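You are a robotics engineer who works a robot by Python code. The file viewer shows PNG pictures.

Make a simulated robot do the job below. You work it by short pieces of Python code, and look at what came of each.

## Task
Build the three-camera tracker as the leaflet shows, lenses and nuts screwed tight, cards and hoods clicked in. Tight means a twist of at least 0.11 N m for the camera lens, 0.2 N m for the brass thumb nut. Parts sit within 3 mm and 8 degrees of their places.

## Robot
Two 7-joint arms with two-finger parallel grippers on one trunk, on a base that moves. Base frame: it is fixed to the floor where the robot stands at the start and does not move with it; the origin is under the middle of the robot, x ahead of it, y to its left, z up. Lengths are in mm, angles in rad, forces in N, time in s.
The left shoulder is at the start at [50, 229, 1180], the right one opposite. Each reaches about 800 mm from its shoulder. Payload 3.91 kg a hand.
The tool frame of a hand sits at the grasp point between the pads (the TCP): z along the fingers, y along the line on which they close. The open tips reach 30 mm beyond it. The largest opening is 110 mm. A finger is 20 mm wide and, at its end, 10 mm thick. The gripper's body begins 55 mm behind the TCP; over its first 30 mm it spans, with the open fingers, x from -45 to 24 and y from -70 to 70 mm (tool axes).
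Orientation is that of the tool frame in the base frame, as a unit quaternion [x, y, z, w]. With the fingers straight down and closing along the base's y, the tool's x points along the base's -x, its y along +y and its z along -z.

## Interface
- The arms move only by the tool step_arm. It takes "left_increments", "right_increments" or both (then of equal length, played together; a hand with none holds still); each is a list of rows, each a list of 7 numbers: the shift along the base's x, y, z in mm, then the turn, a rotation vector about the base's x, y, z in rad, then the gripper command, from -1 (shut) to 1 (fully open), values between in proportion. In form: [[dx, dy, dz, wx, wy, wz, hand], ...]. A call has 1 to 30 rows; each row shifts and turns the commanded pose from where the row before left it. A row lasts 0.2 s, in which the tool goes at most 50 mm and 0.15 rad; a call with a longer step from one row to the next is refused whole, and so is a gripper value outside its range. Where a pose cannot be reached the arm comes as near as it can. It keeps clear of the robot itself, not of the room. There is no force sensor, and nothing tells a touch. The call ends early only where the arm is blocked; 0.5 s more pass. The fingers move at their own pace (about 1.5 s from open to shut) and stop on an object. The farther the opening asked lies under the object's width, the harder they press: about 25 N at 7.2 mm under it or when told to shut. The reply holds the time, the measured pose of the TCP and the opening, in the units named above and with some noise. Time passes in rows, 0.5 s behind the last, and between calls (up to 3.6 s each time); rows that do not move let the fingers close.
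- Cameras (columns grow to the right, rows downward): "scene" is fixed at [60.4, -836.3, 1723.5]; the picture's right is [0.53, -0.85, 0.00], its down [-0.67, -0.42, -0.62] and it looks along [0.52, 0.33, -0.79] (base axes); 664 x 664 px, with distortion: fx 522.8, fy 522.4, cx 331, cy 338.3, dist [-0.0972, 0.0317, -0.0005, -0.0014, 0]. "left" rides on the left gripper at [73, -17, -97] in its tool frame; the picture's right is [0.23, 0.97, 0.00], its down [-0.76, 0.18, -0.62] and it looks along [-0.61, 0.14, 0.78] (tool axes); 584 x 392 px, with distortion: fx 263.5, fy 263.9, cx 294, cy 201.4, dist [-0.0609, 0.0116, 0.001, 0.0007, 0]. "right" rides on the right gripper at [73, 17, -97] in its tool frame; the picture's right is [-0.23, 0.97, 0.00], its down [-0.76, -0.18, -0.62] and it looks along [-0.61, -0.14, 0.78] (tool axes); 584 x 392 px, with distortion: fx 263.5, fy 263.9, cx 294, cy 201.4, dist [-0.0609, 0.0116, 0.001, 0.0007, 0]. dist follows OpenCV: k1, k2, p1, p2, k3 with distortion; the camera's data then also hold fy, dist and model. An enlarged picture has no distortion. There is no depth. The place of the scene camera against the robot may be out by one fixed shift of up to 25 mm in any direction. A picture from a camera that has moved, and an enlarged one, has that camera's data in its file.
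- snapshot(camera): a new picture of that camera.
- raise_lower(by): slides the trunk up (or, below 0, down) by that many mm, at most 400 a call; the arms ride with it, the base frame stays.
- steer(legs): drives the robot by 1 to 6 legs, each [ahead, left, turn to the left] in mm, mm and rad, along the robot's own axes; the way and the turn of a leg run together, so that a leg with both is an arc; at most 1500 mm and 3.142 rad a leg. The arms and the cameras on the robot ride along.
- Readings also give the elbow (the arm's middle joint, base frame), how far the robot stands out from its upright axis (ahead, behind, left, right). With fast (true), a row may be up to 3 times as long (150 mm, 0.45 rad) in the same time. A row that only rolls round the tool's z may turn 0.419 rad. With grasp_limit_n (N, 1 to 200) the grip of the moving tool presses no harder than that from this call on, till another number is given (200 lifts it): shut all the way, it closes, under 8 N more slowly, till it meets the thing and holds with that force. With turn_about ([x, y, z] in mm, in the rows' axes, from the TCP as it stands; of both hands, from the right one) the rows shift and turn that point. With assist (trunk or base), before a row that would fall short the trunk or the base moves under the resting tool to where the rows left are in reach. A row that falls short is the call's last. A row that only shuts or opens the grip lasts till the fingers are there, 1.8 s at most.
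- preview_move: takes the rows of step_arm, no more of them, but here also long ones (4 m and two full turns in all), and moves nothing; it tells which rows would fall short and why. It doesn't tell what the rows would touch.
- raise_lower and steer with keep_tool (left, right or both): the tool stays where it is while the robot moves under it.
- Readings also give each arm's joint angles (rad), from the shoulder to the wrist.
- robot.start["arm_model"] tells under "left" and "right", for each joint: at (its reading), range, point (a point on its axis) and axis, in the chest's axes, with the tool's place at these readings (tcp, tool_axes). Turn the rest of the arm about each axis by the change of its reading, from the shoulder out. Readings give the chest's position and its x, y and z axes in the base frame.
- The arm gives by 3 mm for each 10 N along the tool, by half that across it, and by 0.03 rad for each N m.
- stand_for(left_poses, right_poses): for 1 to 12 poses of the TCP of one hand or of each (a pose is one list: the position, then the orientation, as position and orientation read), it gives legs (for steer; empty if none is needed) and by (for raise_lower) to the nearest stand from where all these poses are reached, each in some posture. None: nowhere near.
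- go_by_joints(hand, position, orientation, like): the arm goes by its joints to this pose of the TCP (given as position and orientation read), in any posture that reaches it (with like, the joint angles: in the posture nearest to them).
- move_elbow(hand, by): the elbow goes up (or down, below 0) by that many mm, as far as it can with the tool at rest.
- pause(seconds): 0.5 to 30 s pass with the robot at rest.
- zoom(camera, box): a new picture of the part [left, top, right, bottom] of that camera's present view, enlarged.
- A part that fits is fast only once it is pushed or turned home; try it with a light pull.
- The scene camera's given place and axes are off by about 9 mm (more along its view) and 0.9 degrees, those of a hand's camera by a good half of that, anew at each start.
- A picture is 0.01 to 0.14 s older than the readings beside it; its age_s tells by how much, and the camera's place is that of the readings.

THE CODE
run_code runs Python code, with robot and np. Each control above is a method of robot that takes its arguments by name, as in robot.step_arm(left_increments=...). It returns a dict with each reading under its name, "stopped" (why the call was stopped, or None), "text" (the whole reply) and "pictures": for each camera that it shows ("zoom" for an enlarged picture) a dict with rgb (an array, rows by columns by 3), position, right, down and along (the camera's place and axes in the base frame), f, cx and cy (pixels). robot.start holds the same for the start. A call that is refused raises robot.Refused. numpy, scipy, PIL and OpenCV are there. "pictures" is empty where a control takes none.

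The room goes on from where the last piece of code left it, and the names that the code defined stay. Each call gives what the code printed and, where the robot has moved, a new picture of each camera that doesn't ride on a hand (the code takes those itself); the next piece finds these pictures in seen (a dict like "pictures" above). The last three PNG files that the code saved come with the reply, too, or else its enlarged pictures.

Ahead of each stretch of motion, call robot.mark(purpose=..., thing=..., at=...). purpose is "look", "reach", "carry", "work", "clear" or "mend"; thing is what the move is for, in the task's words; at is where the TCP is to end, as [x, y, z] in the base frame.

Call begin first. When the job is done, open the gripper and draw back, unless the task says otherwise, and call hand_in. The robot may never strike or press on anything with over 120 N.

Request:
begin()

```text
The code runs in /workdir/runs/start0.
clock: 0.0
left_position: [482.2, 11.8, 1091.8]
left_orientation: [0.0, 1.0, 0.001, 0.0]
left_gripper_width: 110.0
left_joint angles: [1.819, 0.223, -1.592, 1.388, -1.339, 1.648, -1.972]
left_elbow: [346.7, 278.8, 1254.1]
right_position: [285.2, -304.0, 1146.0]
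right_orientation: [0.0, 1.0, -0.001, 0.0]
right_gripper_width: 109.9
right_joint angles: [-0.084, 1.916, 0.564, 2.279, -1.002, 1.679, -2.286]
right_elbow: [77.1, -516.6, 1293.2]
trunk travel left (down, up): [-400.0, 103.0]
robot x, y, heading: [-0.2, 0.6, -0.002]
stands out: [527.0, 295.0, 337.0, 588.0]
chest position: [-0.6, 0.9, 1180.7]
chest axes: [[1.0, 0.0, 0.0], [0.0, 1.0, 0.0], [0.0, 0.0, 1.0]]
at 0 s; pictures: scene
```

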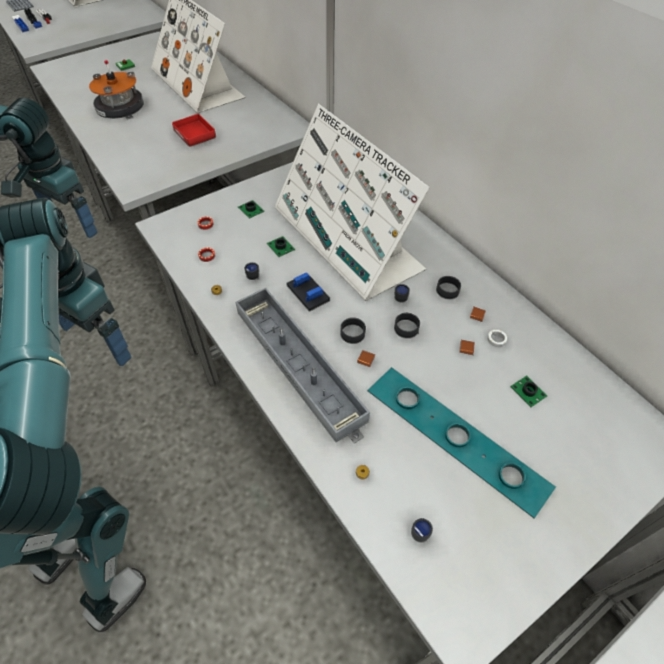

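```python
import numpy as np, cv2
from PIL import Image
print(robot.start.keys())
p=robot.start['pictures']['scene']
print({k:v for k,v in p.items() if k!='rgb'})
print(robot.start['arm_model'])
z=robot.zoom(camera='scene',box=[265,95,445,305])
print(z['text'])
q=z['pictures']['zoom']
print({k:v for k,v in q.items() if k!='rgb'}, q['rgb'].shape)
Image.fromarray(q['rgb']).save('leaf.png')
```

```text
dict_keys(['stopped', 'text', 'clock', 'left_position', 'left_orientation', 'left_gripper_width', 'left_joint angles', 'left_elbow', 'right_position', 'right_orientation', 'right_gripper_width', 'right_joint angles', 'right_elbow', 'trunk travel left (down, up)', 'robot x, y, heading', 'stands out', 'chest position', 'chest axes', 'pictures', 'arm_model'])
{'position': array([  60.4, -836.3, 1723.5]), 'right': array([ 0.5307, -0.8476,  0.    ]), 'down': array([-0.6663, -0.4172, -0.618 ]), 'along': array([ 0.5238,  0.328 , -0.7861]), 'f': 522.8, 'cx': 331.0, 'cy': 338.3, 'fy': 522.4, 'dist': array([-0.0972,  0.0317, -0.0005, -0.0014,  0.    ]), 'model': 'radial', 'age_s': 0.09}
{'left': {'at': [1.81881, 0.2241, -1.59191, 1.38736, -1.33902, 1.64811, -1.9717], 'range': [[-1.15192, 2.96706], [-0.40143, 2.56563], [-2.56563, 2.56563], [0.03491, 2.51327], [-2.86234, 2.86234], [-2.00713, 2.00713], [-3.00197, 3.00197]], 'point': [[50.0, 164.6, 0.0], [50.0, 229.0, 0.0], [137.9, 249.7, 22.3], [347.4, 278.4, 74.9], [402.6, 198.2, 86.8], [482.0, 11.0, 102.6], [482.0, 11.0, 47.6]], 'axis': [[0.0, -1.0, 0.0], [-0.2454, 0.0, 0.9694], [-0.9452, -0.2223, -0.2393], [0.2408, 0.0206, -0.9704], [-0.3893, 0.9179, -0.0772], [0.9206, 0.3905, 0.0], [0.0, 0.0, 1.0]], 'slides': [False, False, False, False, False, False, False], 'tcp': [482.0, 11.0, -87.4], 'tool_axes': [[-1.0, -0.0002, 0.0], [-0.0002,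 1.0, 0.0], [0.0, 0.0, -1.0]]}, 'right': {'at': [-0.08412, 1.91567, 0.56392, 2.27888, -1.00217, 1.67848, -2.28621], 'range': [[-1.15192, 2.96706], [-0.40143, 2.56563], [-2.56563, 2.56563], [0.03491, 2.51327], [-2.86234, 2.86234], [-2.00713, 2.00713], [-3.00197, 3.00197]], 'point': [[50.0, -164.6, 0.0], [50.0, -229.0, 0.0], [52.6, -316.5, 31.3], [76.5, -517.1, 113.0], [151.1, -457.1, 134.1], [284.4, -304.3, 156.1], [284.5, -304.3, 101.1]], 'axis': [[0.0, -1.0, 0.0], [-0.9965, 0.0, 0.084], [0.0284, -0.9411, 0.3368], [-0.4658, 0.2857, 0.8375], [0.6534, 0.7493, 0.1078], [-0.7537, 0.6572, -0.0004], [0.0006, 0.0, -1.0]], 'slides': [False, False, False, False, False, False, False], 'tcp': [284.5, -304.3, -33.9], 'tool_axes': [[-1.0, 0.0017, -0.0005], [0.0017, 1.0, 0.0], [0.0006, 0.0, -1.0]]}}
3.07 times; it has an f, cx and cy of its own
{'position': array([  60.4, -836.3, 1723.5]), 'right': array([ 0.5307, -0.8476,  0.    ]), 'down': array([-0.6663, -0.4172, -0.618 ]), 'along': array([ 0.5238,  0.328 , -0.7861]), 'f': 1604.9, 'cx': 255.4, 'cy': 766.1, 'age_s': 0.09} (664, 664, 3)
at 0 s; pictures: leaf.png
```

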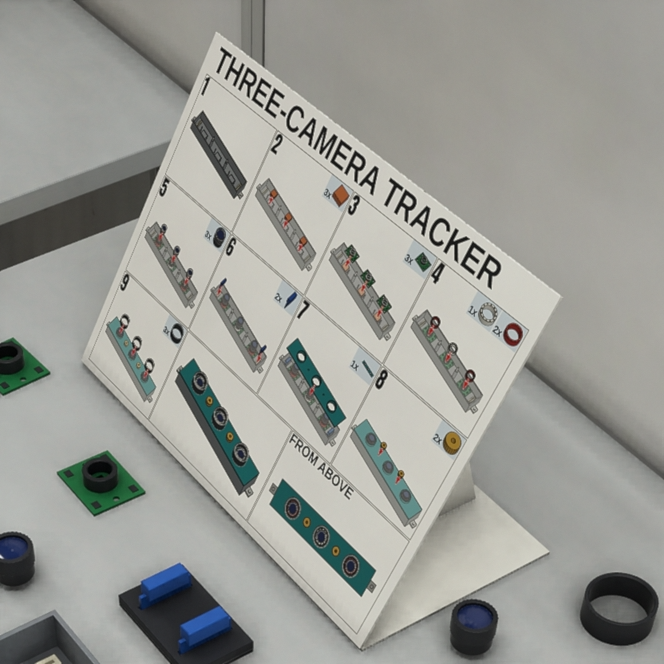

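```python
def zoom(box,cam='scene'):
    z=robot.zoom(camera=cam,box=list(box)); return z['pictures']['zoom']
def ray(p,u,v):
    if 'dist' in p and p.get('dist') is not None:
        K=np.array([[p['f'],0,p['cx']],[0,p.get('fy',p['f']),p['cy']],[0,0,1.]])
        x,y=cv2.undistortPointsIter(np.array([[[u,v]]],float),K,np.array(p['dist'],float),None,None,(3,50,1e-9))[0,0]
    else:
        x=(u-p['cx'])/p['f']; y=(v-p['cy'])/p.get('fy',p['f'])
    d=x*np.array(p['right'])+y*np.array(p['down'])+np.array(p['along'])
    return d/np.linalg.norm(d)
def proj(p,P):
    P=np.atleast_2d(np.array(P,float))-np.array(p['position'])
    x=P@np.array(p['right']);y=P@np.array(p['down']);z=P@np.array(p['along'])
    x=x/z;y=y/z
    if 'dist' in p and p.get('dist') is not None:
        k1,k2,p1,p2,k3=p['dist'];r2=x*x+y*y;s=1+k1*r2+k2*r2*r2+k3*r2**3
        x,y=x*s+2*p1*x*y+p2*(r2+2*x*x),y*s+p1*(r2+2*y*y)+2*p2*x*y
    return np.stack([p['f']*x+p['cx'],p.get('fy',p['f'])*y+p['cy']],-1)
def onz(p,u,v,z):
    d=ray(p,u,v);o=np.array(p['position']);return o+d*(z-o[2])/d[2]
L=q
# leaflet corners in the 3x zoom
cs=[(217,32),(562,296),(361,650),(81,362)]
dirs=[ray(L,*c) for c in cs]
tiles=[]
for x0 in (270,345):
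  for y0 in (95,150,200):
    tiles.append(zoom([x0,y0,x0+105,y0+105]))
W,H=2000,1500
def nrm(p,d):
    return np.array([p['f']*(d@p['right'])/(d@p['along'])+p['cx'],p['f']*(d@p['down'])/(d@p['along'])+p['cy']])
acc=np.zeros((H,W,3));ws=np.zeros((H,W,1))
for t in tiles:
    src=np.float32([nrm(t,d) for d in dirs]);Hm=cv2.getPerspectiveTransform(src,np.float32([[0,0],[W,0],[W,H],[0,H]]))
    m=np.zeros(t['rgb'].shape[:2],np.float32);m[5:-5,5:-5]=1
    w=cv2.warpPerspective(m,Hm,(W,H))[...,None]
    acc+=w*cv2.warpPerspective(t['rgb'],Hm,(W,H),flags=cv2.INTER_CUBIC);ws+=w
im=(acc/np.maximum(ws,1e-6)).astype(np.uint8)
Image.fromarray(im).save('leafrect.png')
Image.fromarray(im[150:1050,:1050]).save('leafA.png')
Image.fromarray(im[150:1050,950:]).save('leafB.png')
```

```text
at 0 s; pictures: leafrect.png, leafA.png, leafB.png
```

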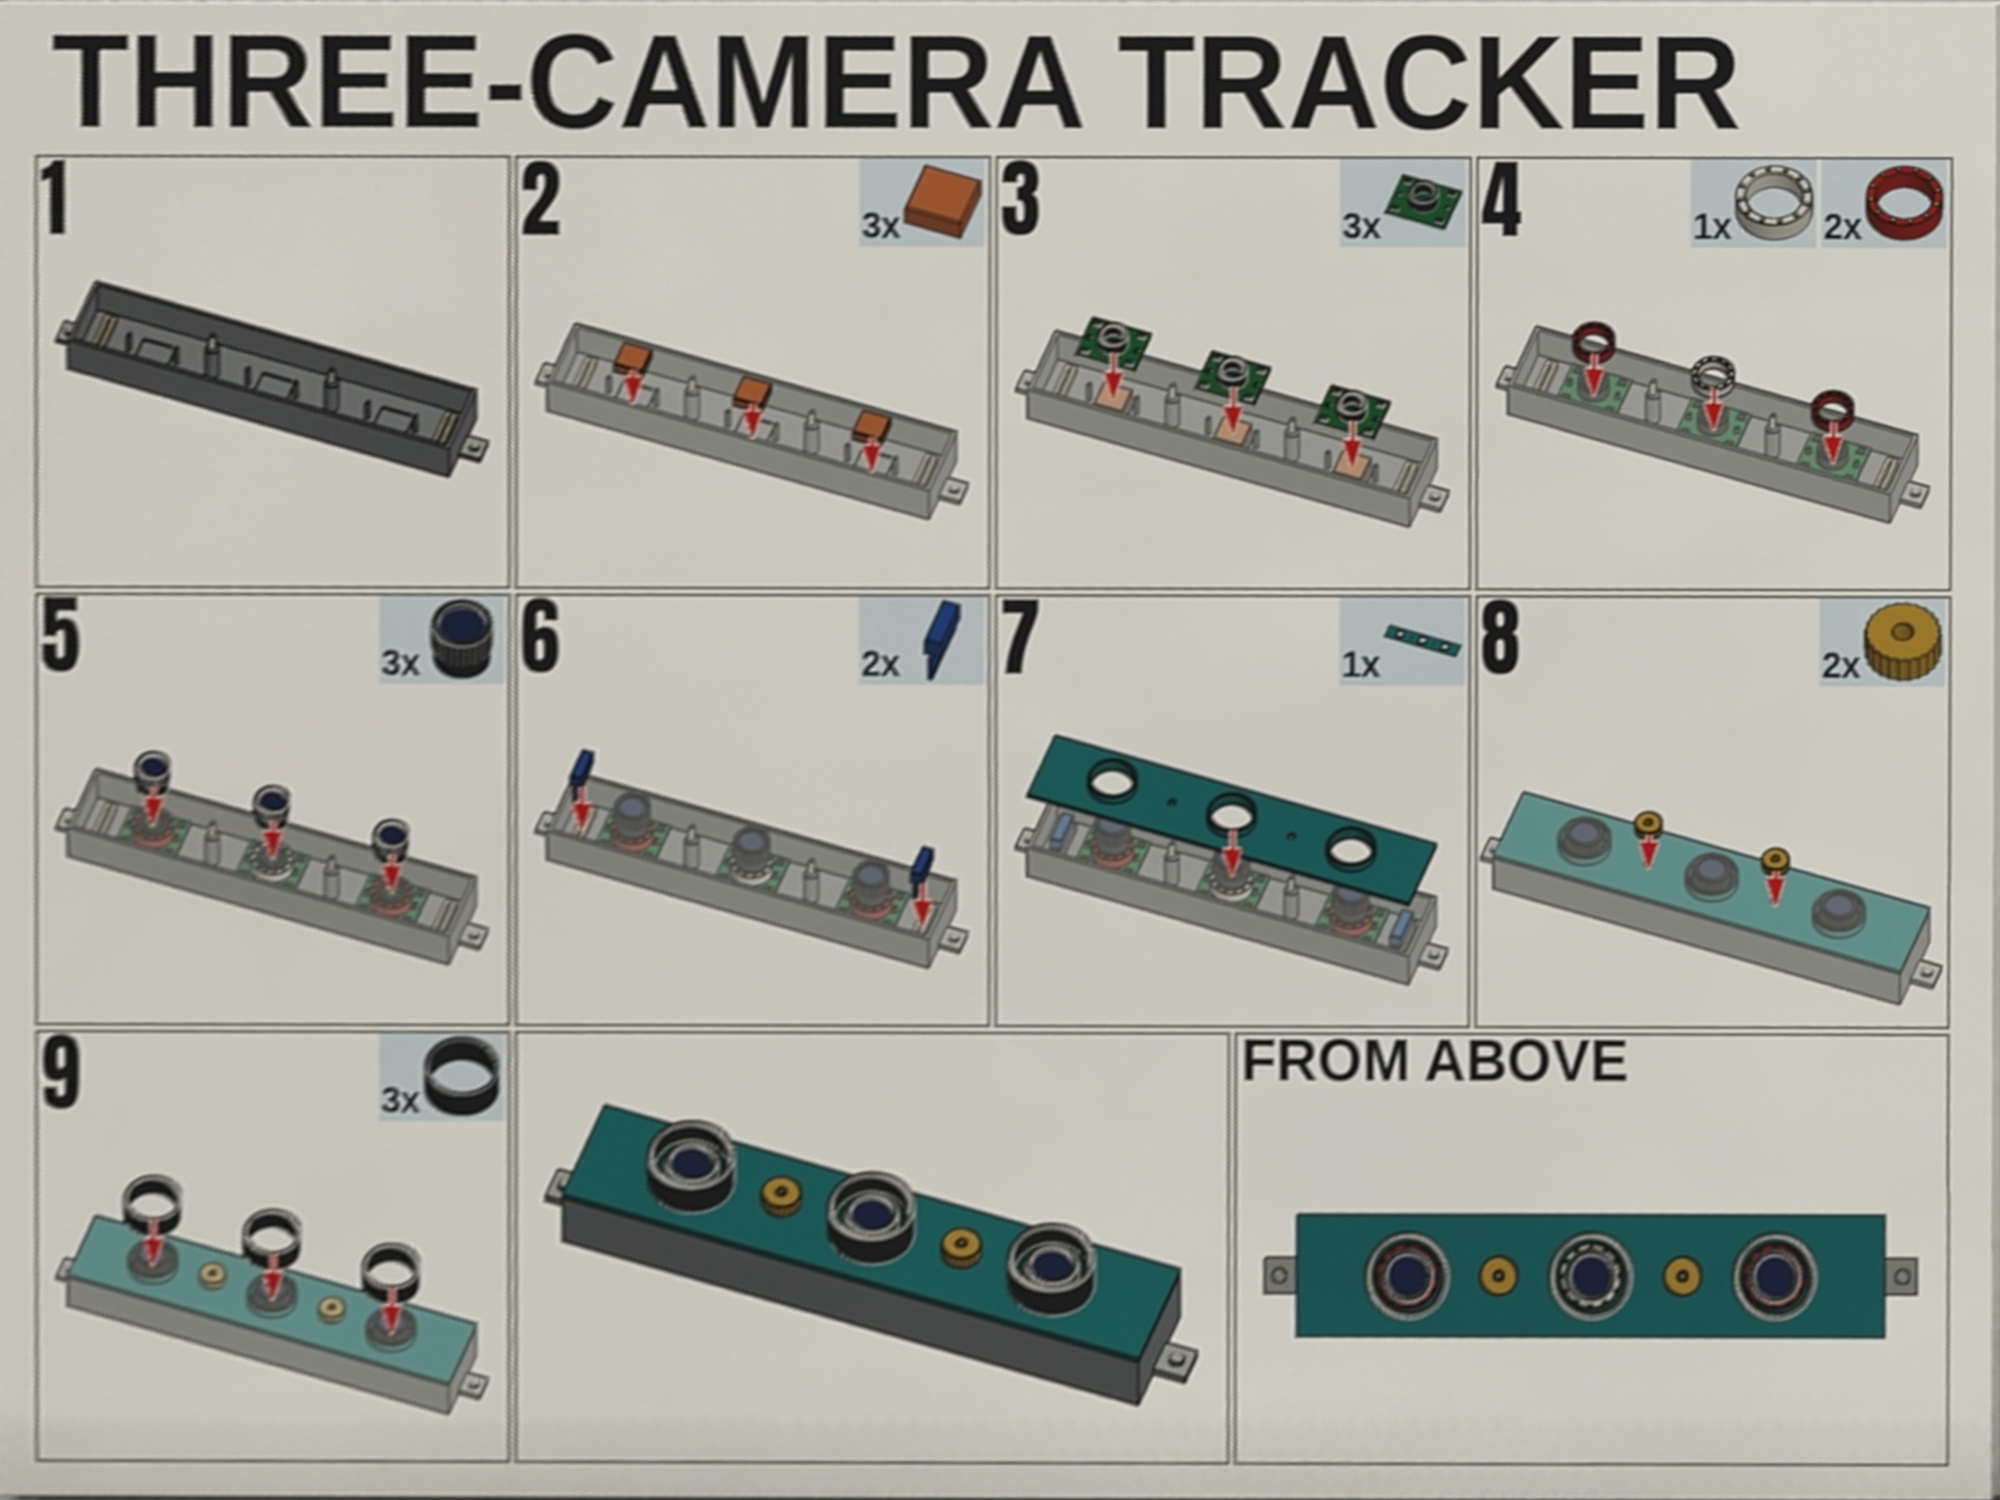

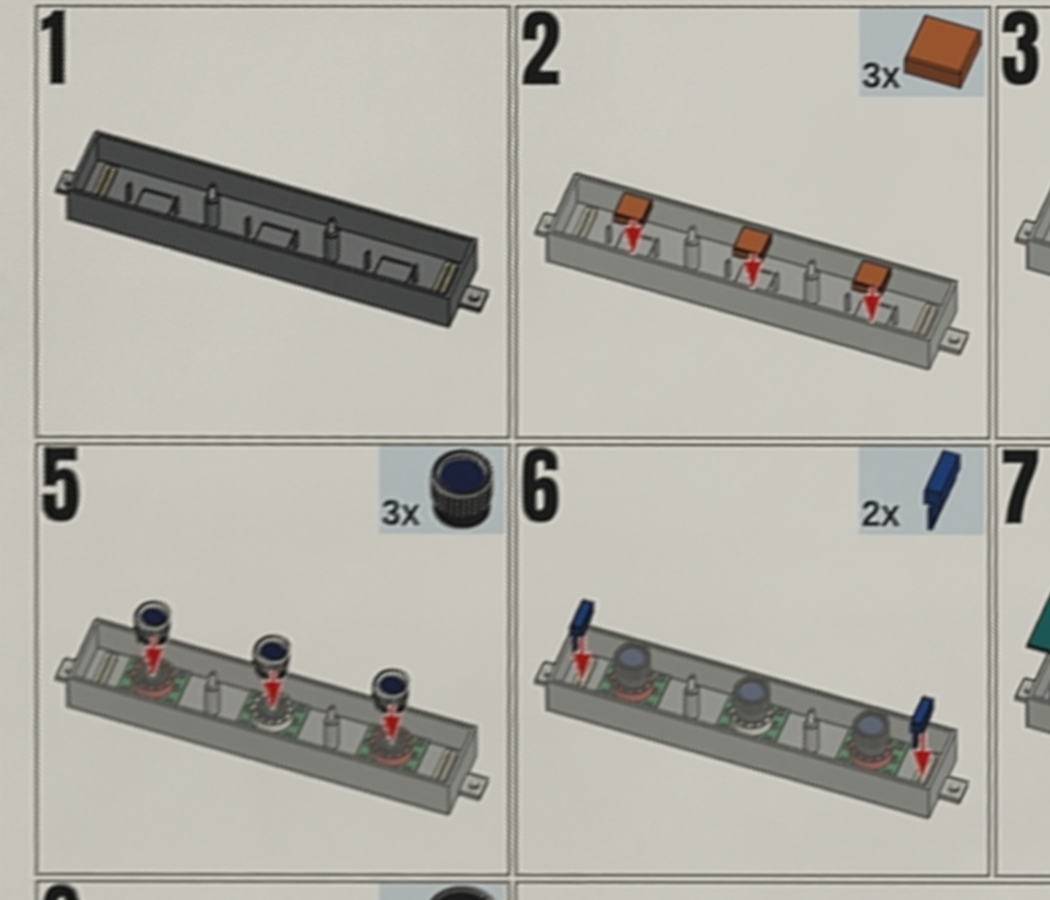

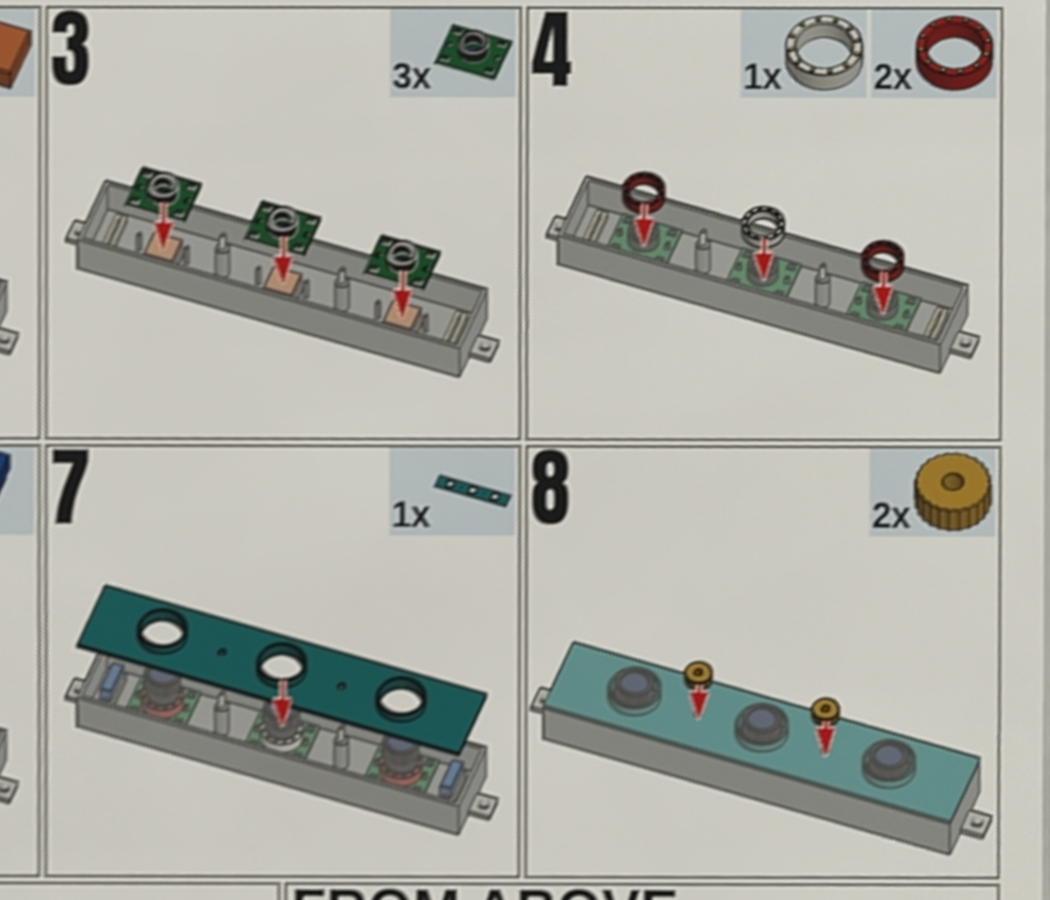

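```python
Z={}
for n,b in dict(h1=[225,275,335,385],h2=[280,345,390,455],c=[235,215,345,325]).items():
    Z[n]=zoom(b); Image.fromarray(Z[n]['rgb']).resize((996,996),Image.LANCZOS).save(n+'.png')
```

```text
at 0 s; pictures: h1.png, h2.png, c.png
```

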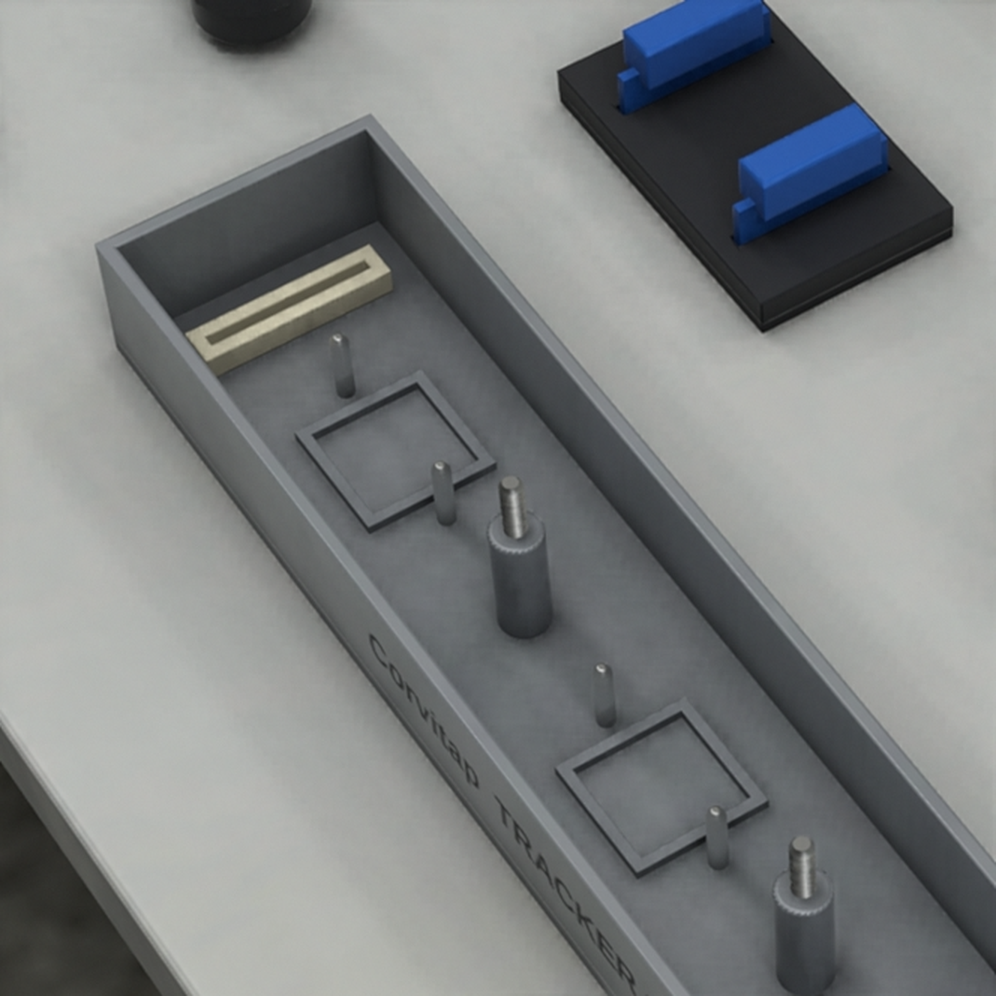

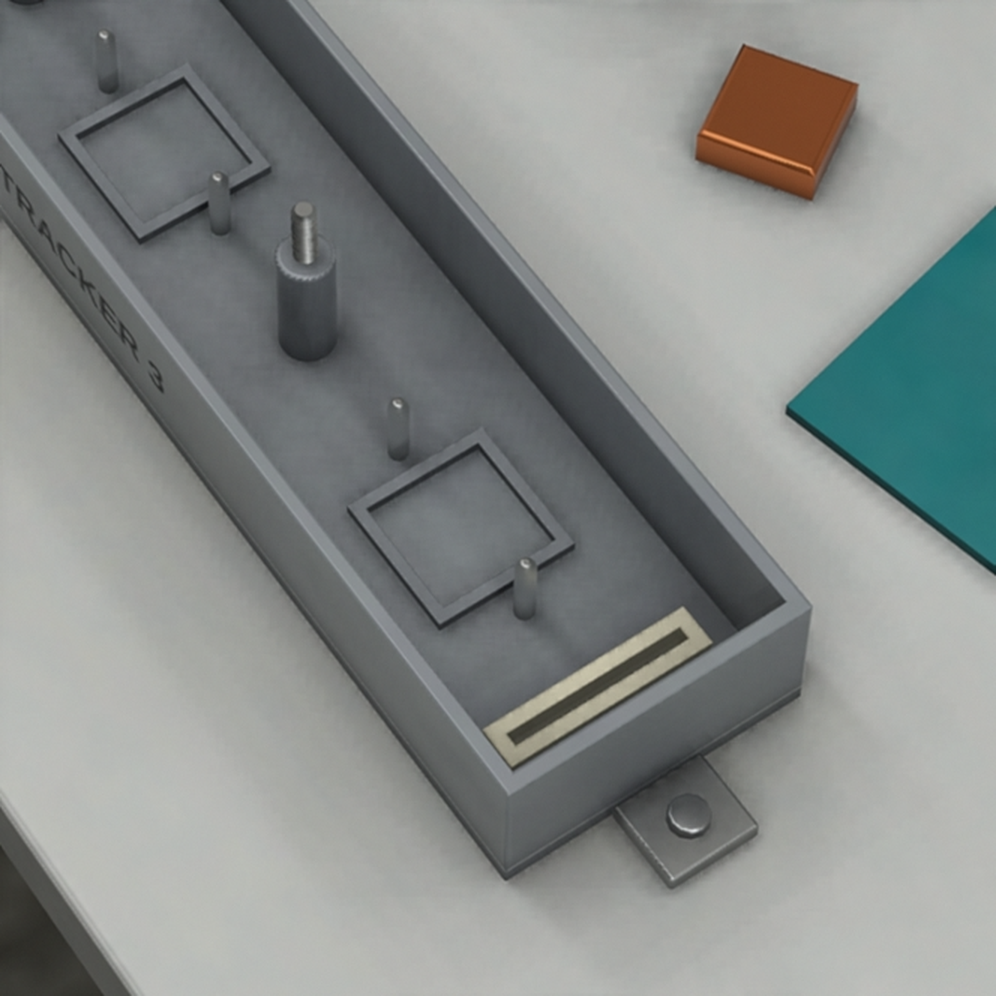

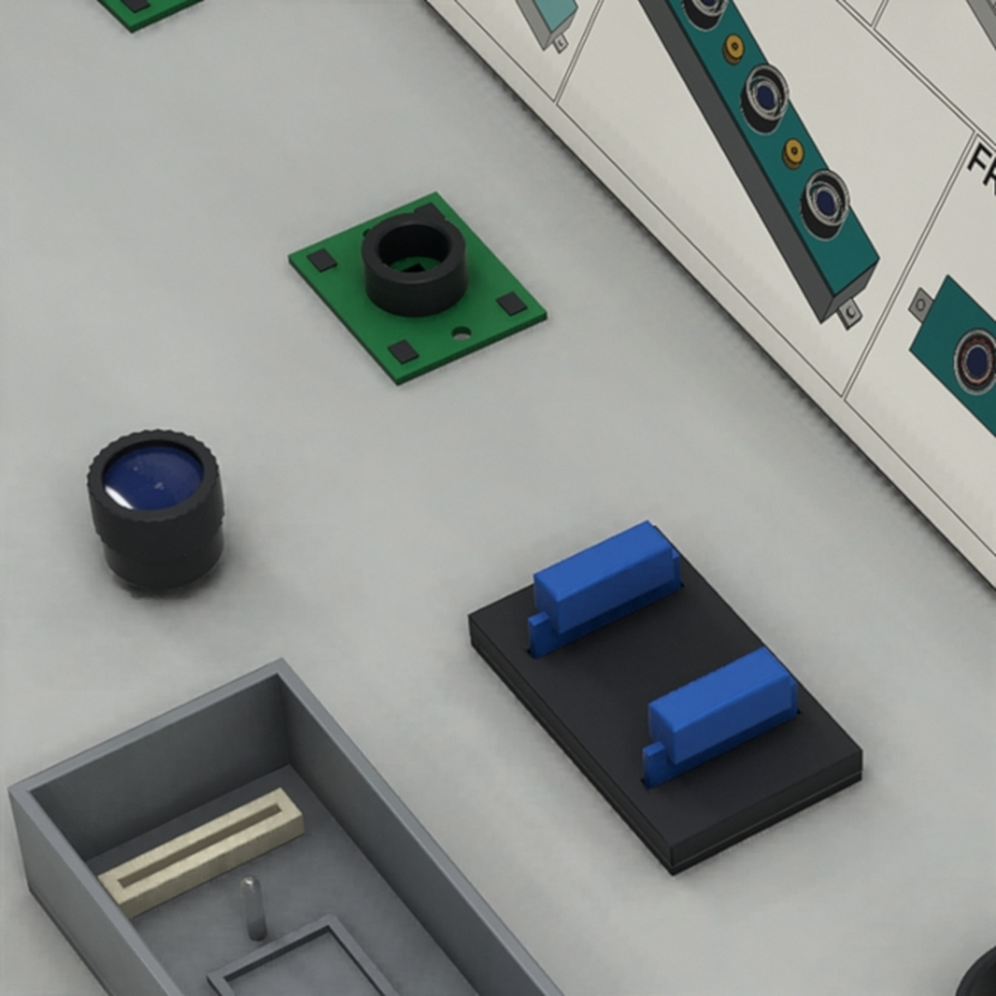

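```python
for n,b in dict(a=[180,190,290,300],b=[330,270,440,380],d=[430,265,560,415]).items():
    Z[n]=zoom(b); Image.fromarray(Z[n]['rgb']).resize((996,996),Image.LANCZOS).save(n+'.png')
```

```text
at 0 s; pictures: a.png, b.png, d.png
```

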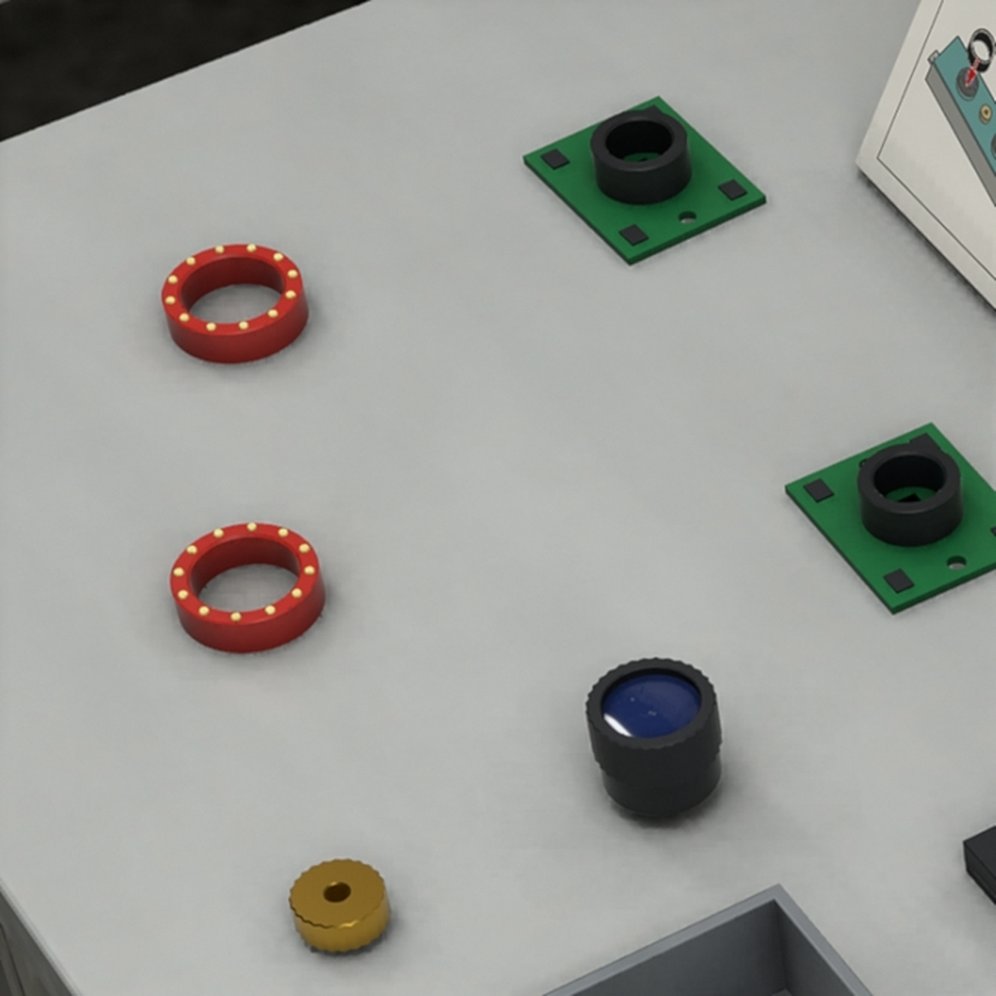

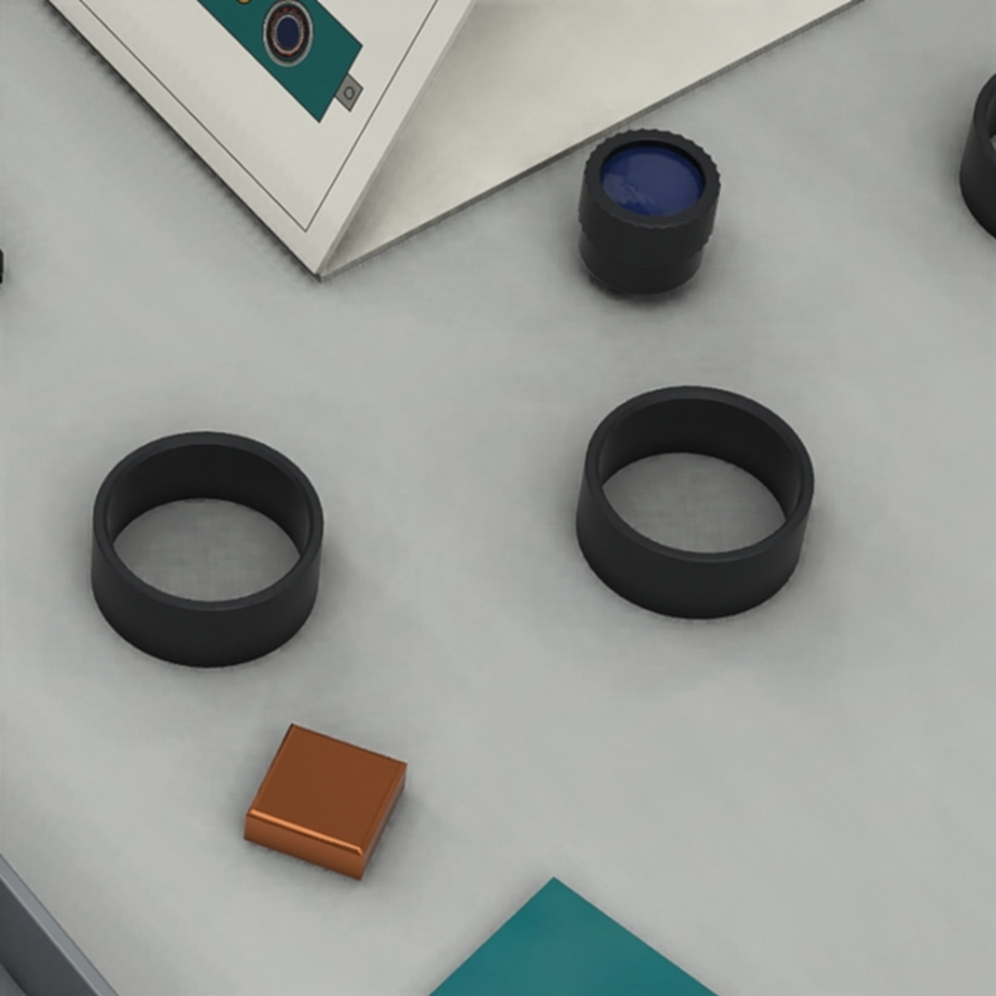

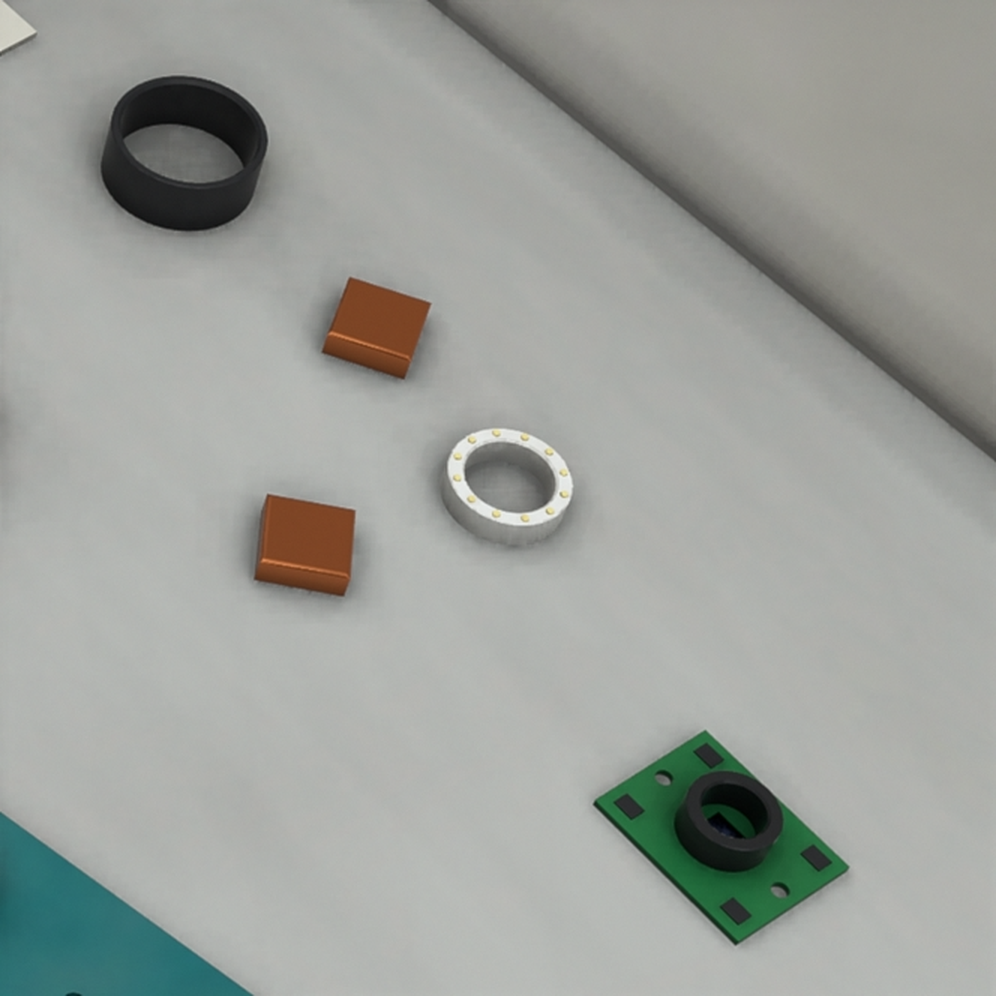

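```python
Z['e']=zoom([345,355,565,560]); Image.fromarray(Z['e']['rgb']).resize((996,996),Image.LANCZOS).save('e.png')
S={}
for c in ('left','right'):
    S[c]=robot.snapshot(camera=c)['pictures'][c]
    print({k:v for k,v in S[c].items() if k!='rgb'})
    Image.fromarray(S[c]['rgb']).resize((1168,784),Image.LANCZOS).save(c+'.png')
```

```text
{'position': array([ 407.3,   -6.6, 1189.3]), 'right': array([-2.285e-01,  9.736e-01,  3.000e-04]), 'down': array([0.7609, 0.1784, 0.6239]), 'along': array([ 0.6074,  0.1429, -0.7815]), 'f': 263.5, 'cx': 294.0, 'cy': 201.4, 'fy': 263.9, 'dist': array([-0.0609,  0.0116,  0.001 ,  0.0007,  0.    ]), 'model': 'radial', 'age_s': 0.108}
{'position': array([ 212.1, -287.4, 1241.7]), 'right': array([2.276e-01, 9.737e-01, 5.000e-04]), 'down': array([ 0.7614, -0.1783,  0.6234]), 'along': array([ 0.6071, -0.1415, -0.7819]), 'f': 263.5, 'cx': 294.0, 'cy': 201.4, 'fy': 263.9, 'dist': array([-0.0609,  0.0116,  0.001 ,  0.0007,  0.    ]), 'model': 'radial', 'age_s': 0.079}
at 0 s; pictures: e.png, left.png, right.png
```

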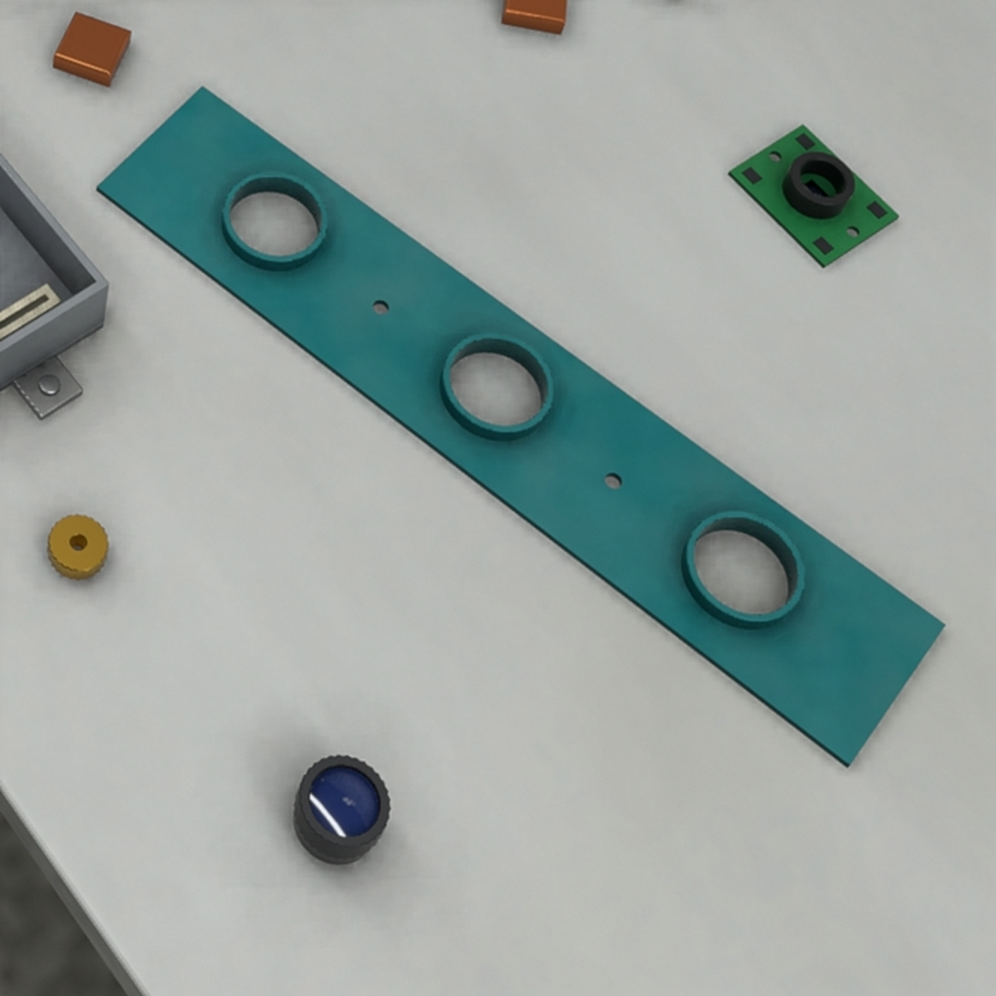

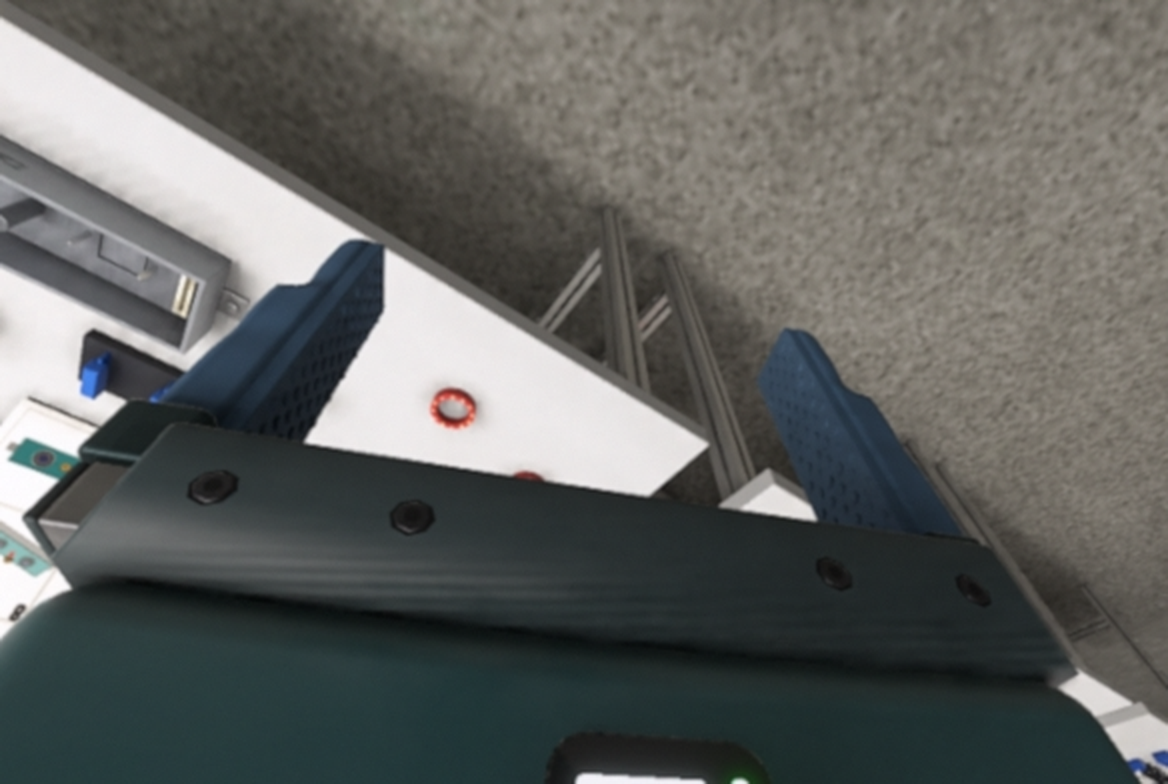

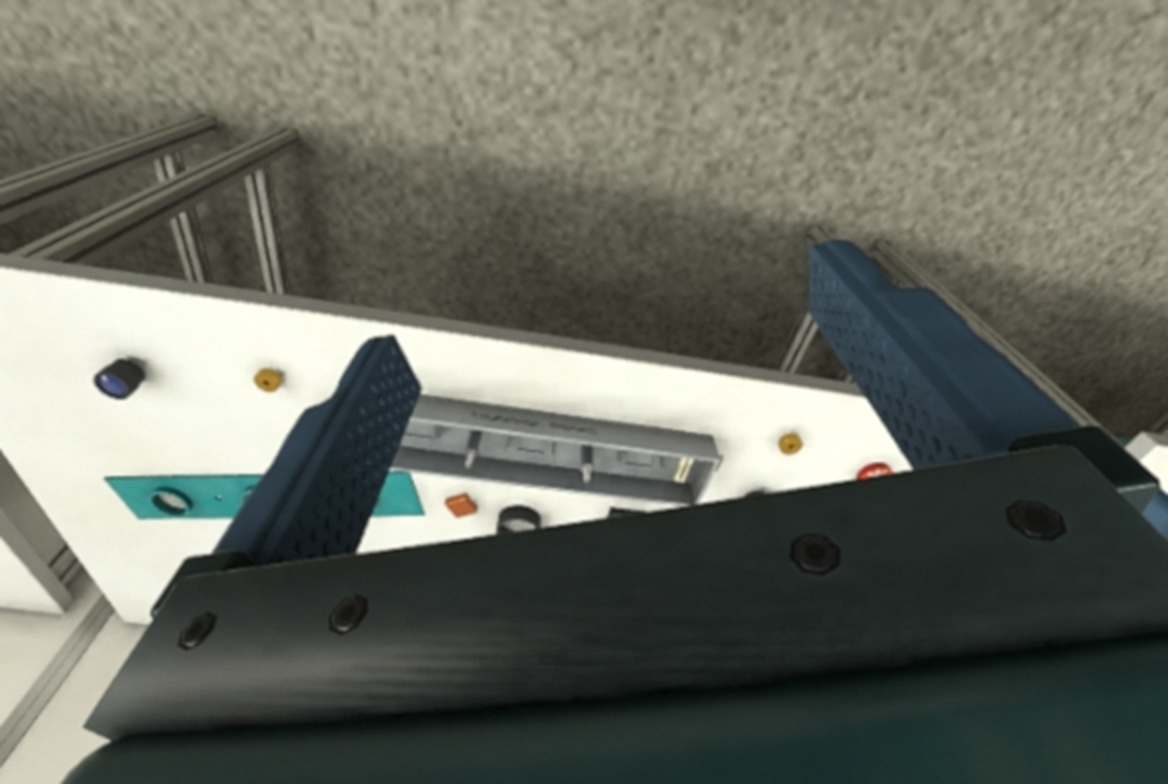

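```python
def tri(obs):
    A=np.zeros((3,3));b=np.zeros(3)
    for p,u,v in obs:
        d=ray(p,u,v);M=np.eye(3)-np.outer(d,d);A+=M;b+=M@np.array(p['position'])
    X=np.linalg.solve(A,b)
    res=[np.linalg.norm(np.cross(X-np.array(p['position']),ray(p,u,v))) for p,u,v in obs]
    return X.round(1),np.round(res,1)
k=664/996
def zc(n,u,v): return (Z[n],(u+.5)*k-.5,(v+.5)*k-.5)
def sc(n,u,v): return (S[n],(u+.5)/2-.5,(v+.5)/2-.5)
print('nut1',tri([zc('a',337,891),sc('right',791,445)]))
print('nut2',tri([zc('e',78,542),sc('right',266,382)]))
print('ring',tri([zc('a',244,570),sc('left',454,410)]))
print('cover corner',tri([zc('e',848,765),sc('right',106,477)]))
print('cover corner',tri([zc('e',944,625),sc('right',138,519)]))
print('cover corner',tri([zc('e',203,87),sc('right',423,514)]))
print('housing corner',tri([zc('h1',96,245),sc('right',721,458),sc('left',222,291)]))
print('housing corner',tri([zc('h1',371,116),sc('left',184,353)]))
print('table corner',tri([(p,136,224),sc('left',708,445)]))
Z['r1']=zoom([190,170,380,270],'right');Z['l1']=zoom([0,60,140,210],'left')
for n in('r1','l1'):
    print(Z[n]['rgb'].shape,Z[n]['f']);Image.fromarray(Z[n]['rgb']).save(n+'.png')
```

```text
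nut1 (array([ 630.6, -164. ,  839.5]), array([2.6, 2.6]))
nut2 (array([ 433. , -673.5,  821.4]), array([3.6, 3.6]))
ring (array([719. , -54.7, 833.1]), array([0.4, 0.4]))
cover corner (array([ 521.4, -980.7,  806.5]), array([3.9, 3.9]))
cover corner (array([ 596.6, -995.2,  810.7]), array([3.4, 3.4]))
cover corner (array([ 668.3, -607.4,  815. ]), array([0.4, 0.4]))
housing corner (array([ 627. , -232.6,  843.4]), array([7.1, 7.1, 7.2]))
housing corner (array([ 689.9, -265.7,  851.9]), array([2.1, 2.1]))
table corner (array([701.6, 174.2, 839.8]), array([0.2, 0.2]))
(391, 584, 3) 800.4
(391, 584, 3) 637.1
at 0 s; pictures: r1.png, l1.png
```

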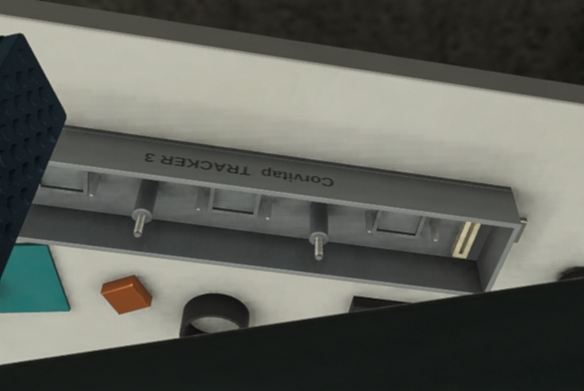

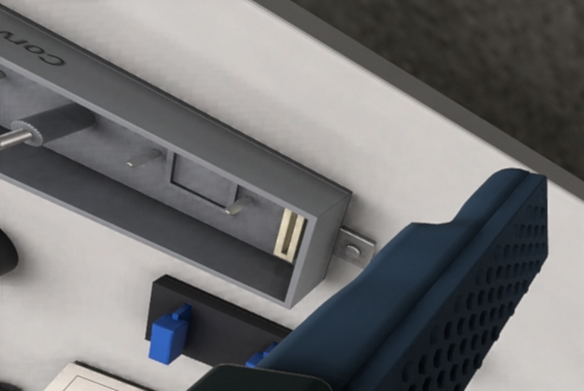

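```python
ZT=820
tiles=[]
for x0 in range(120,600,100):
  for y0 in range(150,600,100):
    tiles.append(zoom([x0,y0,min(x0+120,664),min(y0+120,664)]))
T0=tiles
def ortho(tiles,o,ex,ey,w,h,res,z):
    # image col along ex, row along ey
    uu,vv=np.meshgrid(np.arange(w),np.arange(h))
    P=np.array([o[0],o[1],z])+uu[...,None]*res*np.array([*ex,0])+vv[...,None]*res*np.array([*ey,0])
    acc=np.zeros((h,w,3));ws=np.zeros((h,w,1))
    for t in tiles:
        uv=proj(t,P.reshape(-1,3)).reshape(h,w,2).astype(np.float32)
        hh,ww=t['rgb'].shape[:2]
        m=((uv[...,0]>3)&(uv[...,0]<ww-4)&(uv[...,1]>3)&(uv[...,1]<hh-4)&(((P-t['position'])@t['along'])>0))[...,None]
        if m.any():
            acc+=m*cv2.remap(t['rgb'],uv[...,0],uv[...,1],cv2.INTER_CUBIC);ws+=m
    return (acc/np.maximum(ws,1e-6)).astype(np.uint8)
im=ortho(T0,(1250,300),(0,-1),(-1,0),1500,1000,1,ZT).copy()
for x in range(300,1250,100):
    cv2.line(im,(0,1250-x),(1500,1250-x),(255,255,0),1);cv2.putText(im,str(x),(2,1250-x-3),0,.5,(255,0,0),1)
for y in range(-1200,300,100):
    cv2.line(im,(300-y,0),(300-y,1000),(255,255,0),1);cv2.putText(im,str(y),(300-y+2,14),0,.5,(255,0,0),1)
Image.fromarray(im).save('top.png')
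```

```text
at 0 s; pictures: top.png
```

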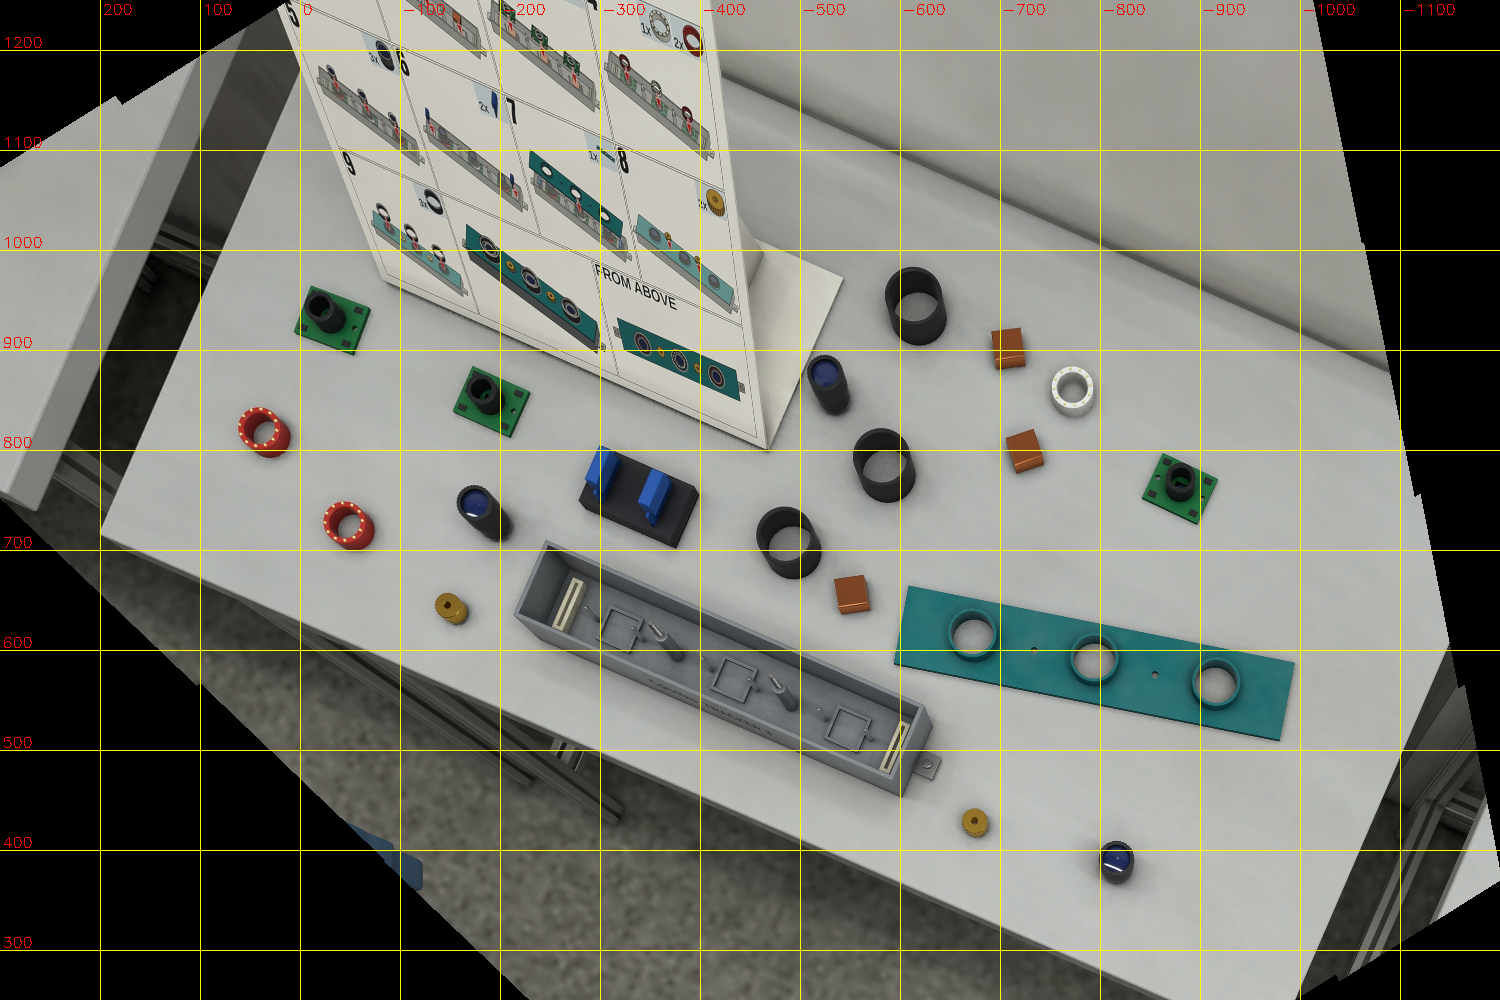

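```python
rs=[robot.snapshot(camera='right') for i in range(12)]
print(rs[0].keys()); print(rs[0]['text'])
print(np.array([r['pictures']['right']['position'] for r in rs]).std(0), np.array([r['pictures']['right']['along'] for r in rs]).std(0))
print(np.array([r['pictures']['right']['position'] for r in rs]))
Z['legs']=zoom([0,380,280,660]);Image.fromarray(Z['legs']['rgb']).save('legs.png')
Z['fr']=zoom([40,265,150,375]);Image.fromarray(Z['fr']['rgb']).resize((996,996),Image.LANCZOS).save('fr.png')
Z['fl']=zoom([0,135,110,245]);Image.fromarray(Z['fl']['rgb']).resize((996,996),Image.LANCZOS).save('fl.png')
```

```text
dict_keys(['stopped', 'text', 'taken', 'pictures'])
taken
[5.68434189e-14 5.68434189e-14 2.27373675e-13] [0.00000000e+00 0.00000000e+00 1.11022302e-16]
[[ 212.1 -287.4 1241.7]
 [ 212.1 -287.4 1241.7]
 [ 212.1 -287.4 1241.7]
 [ 212.1 -287.4 1241.7]
 [ 212.1 -287.4 1241.7]
 [ 212.1 -287.4 1241.7]
 [ 212.1 -287.4 1241.7]
 [ 212.1 -287.4 1241.7]
 [ 212.1 -287.4 1241.7]
 [ 212.1 -287.4 1241.7]
 [ 212.1 -287.4 1241.7]
 [ 212.1 -287.4 1241.7]]
at 0 s; pictures: legs.png, fr.png, fl.png
```

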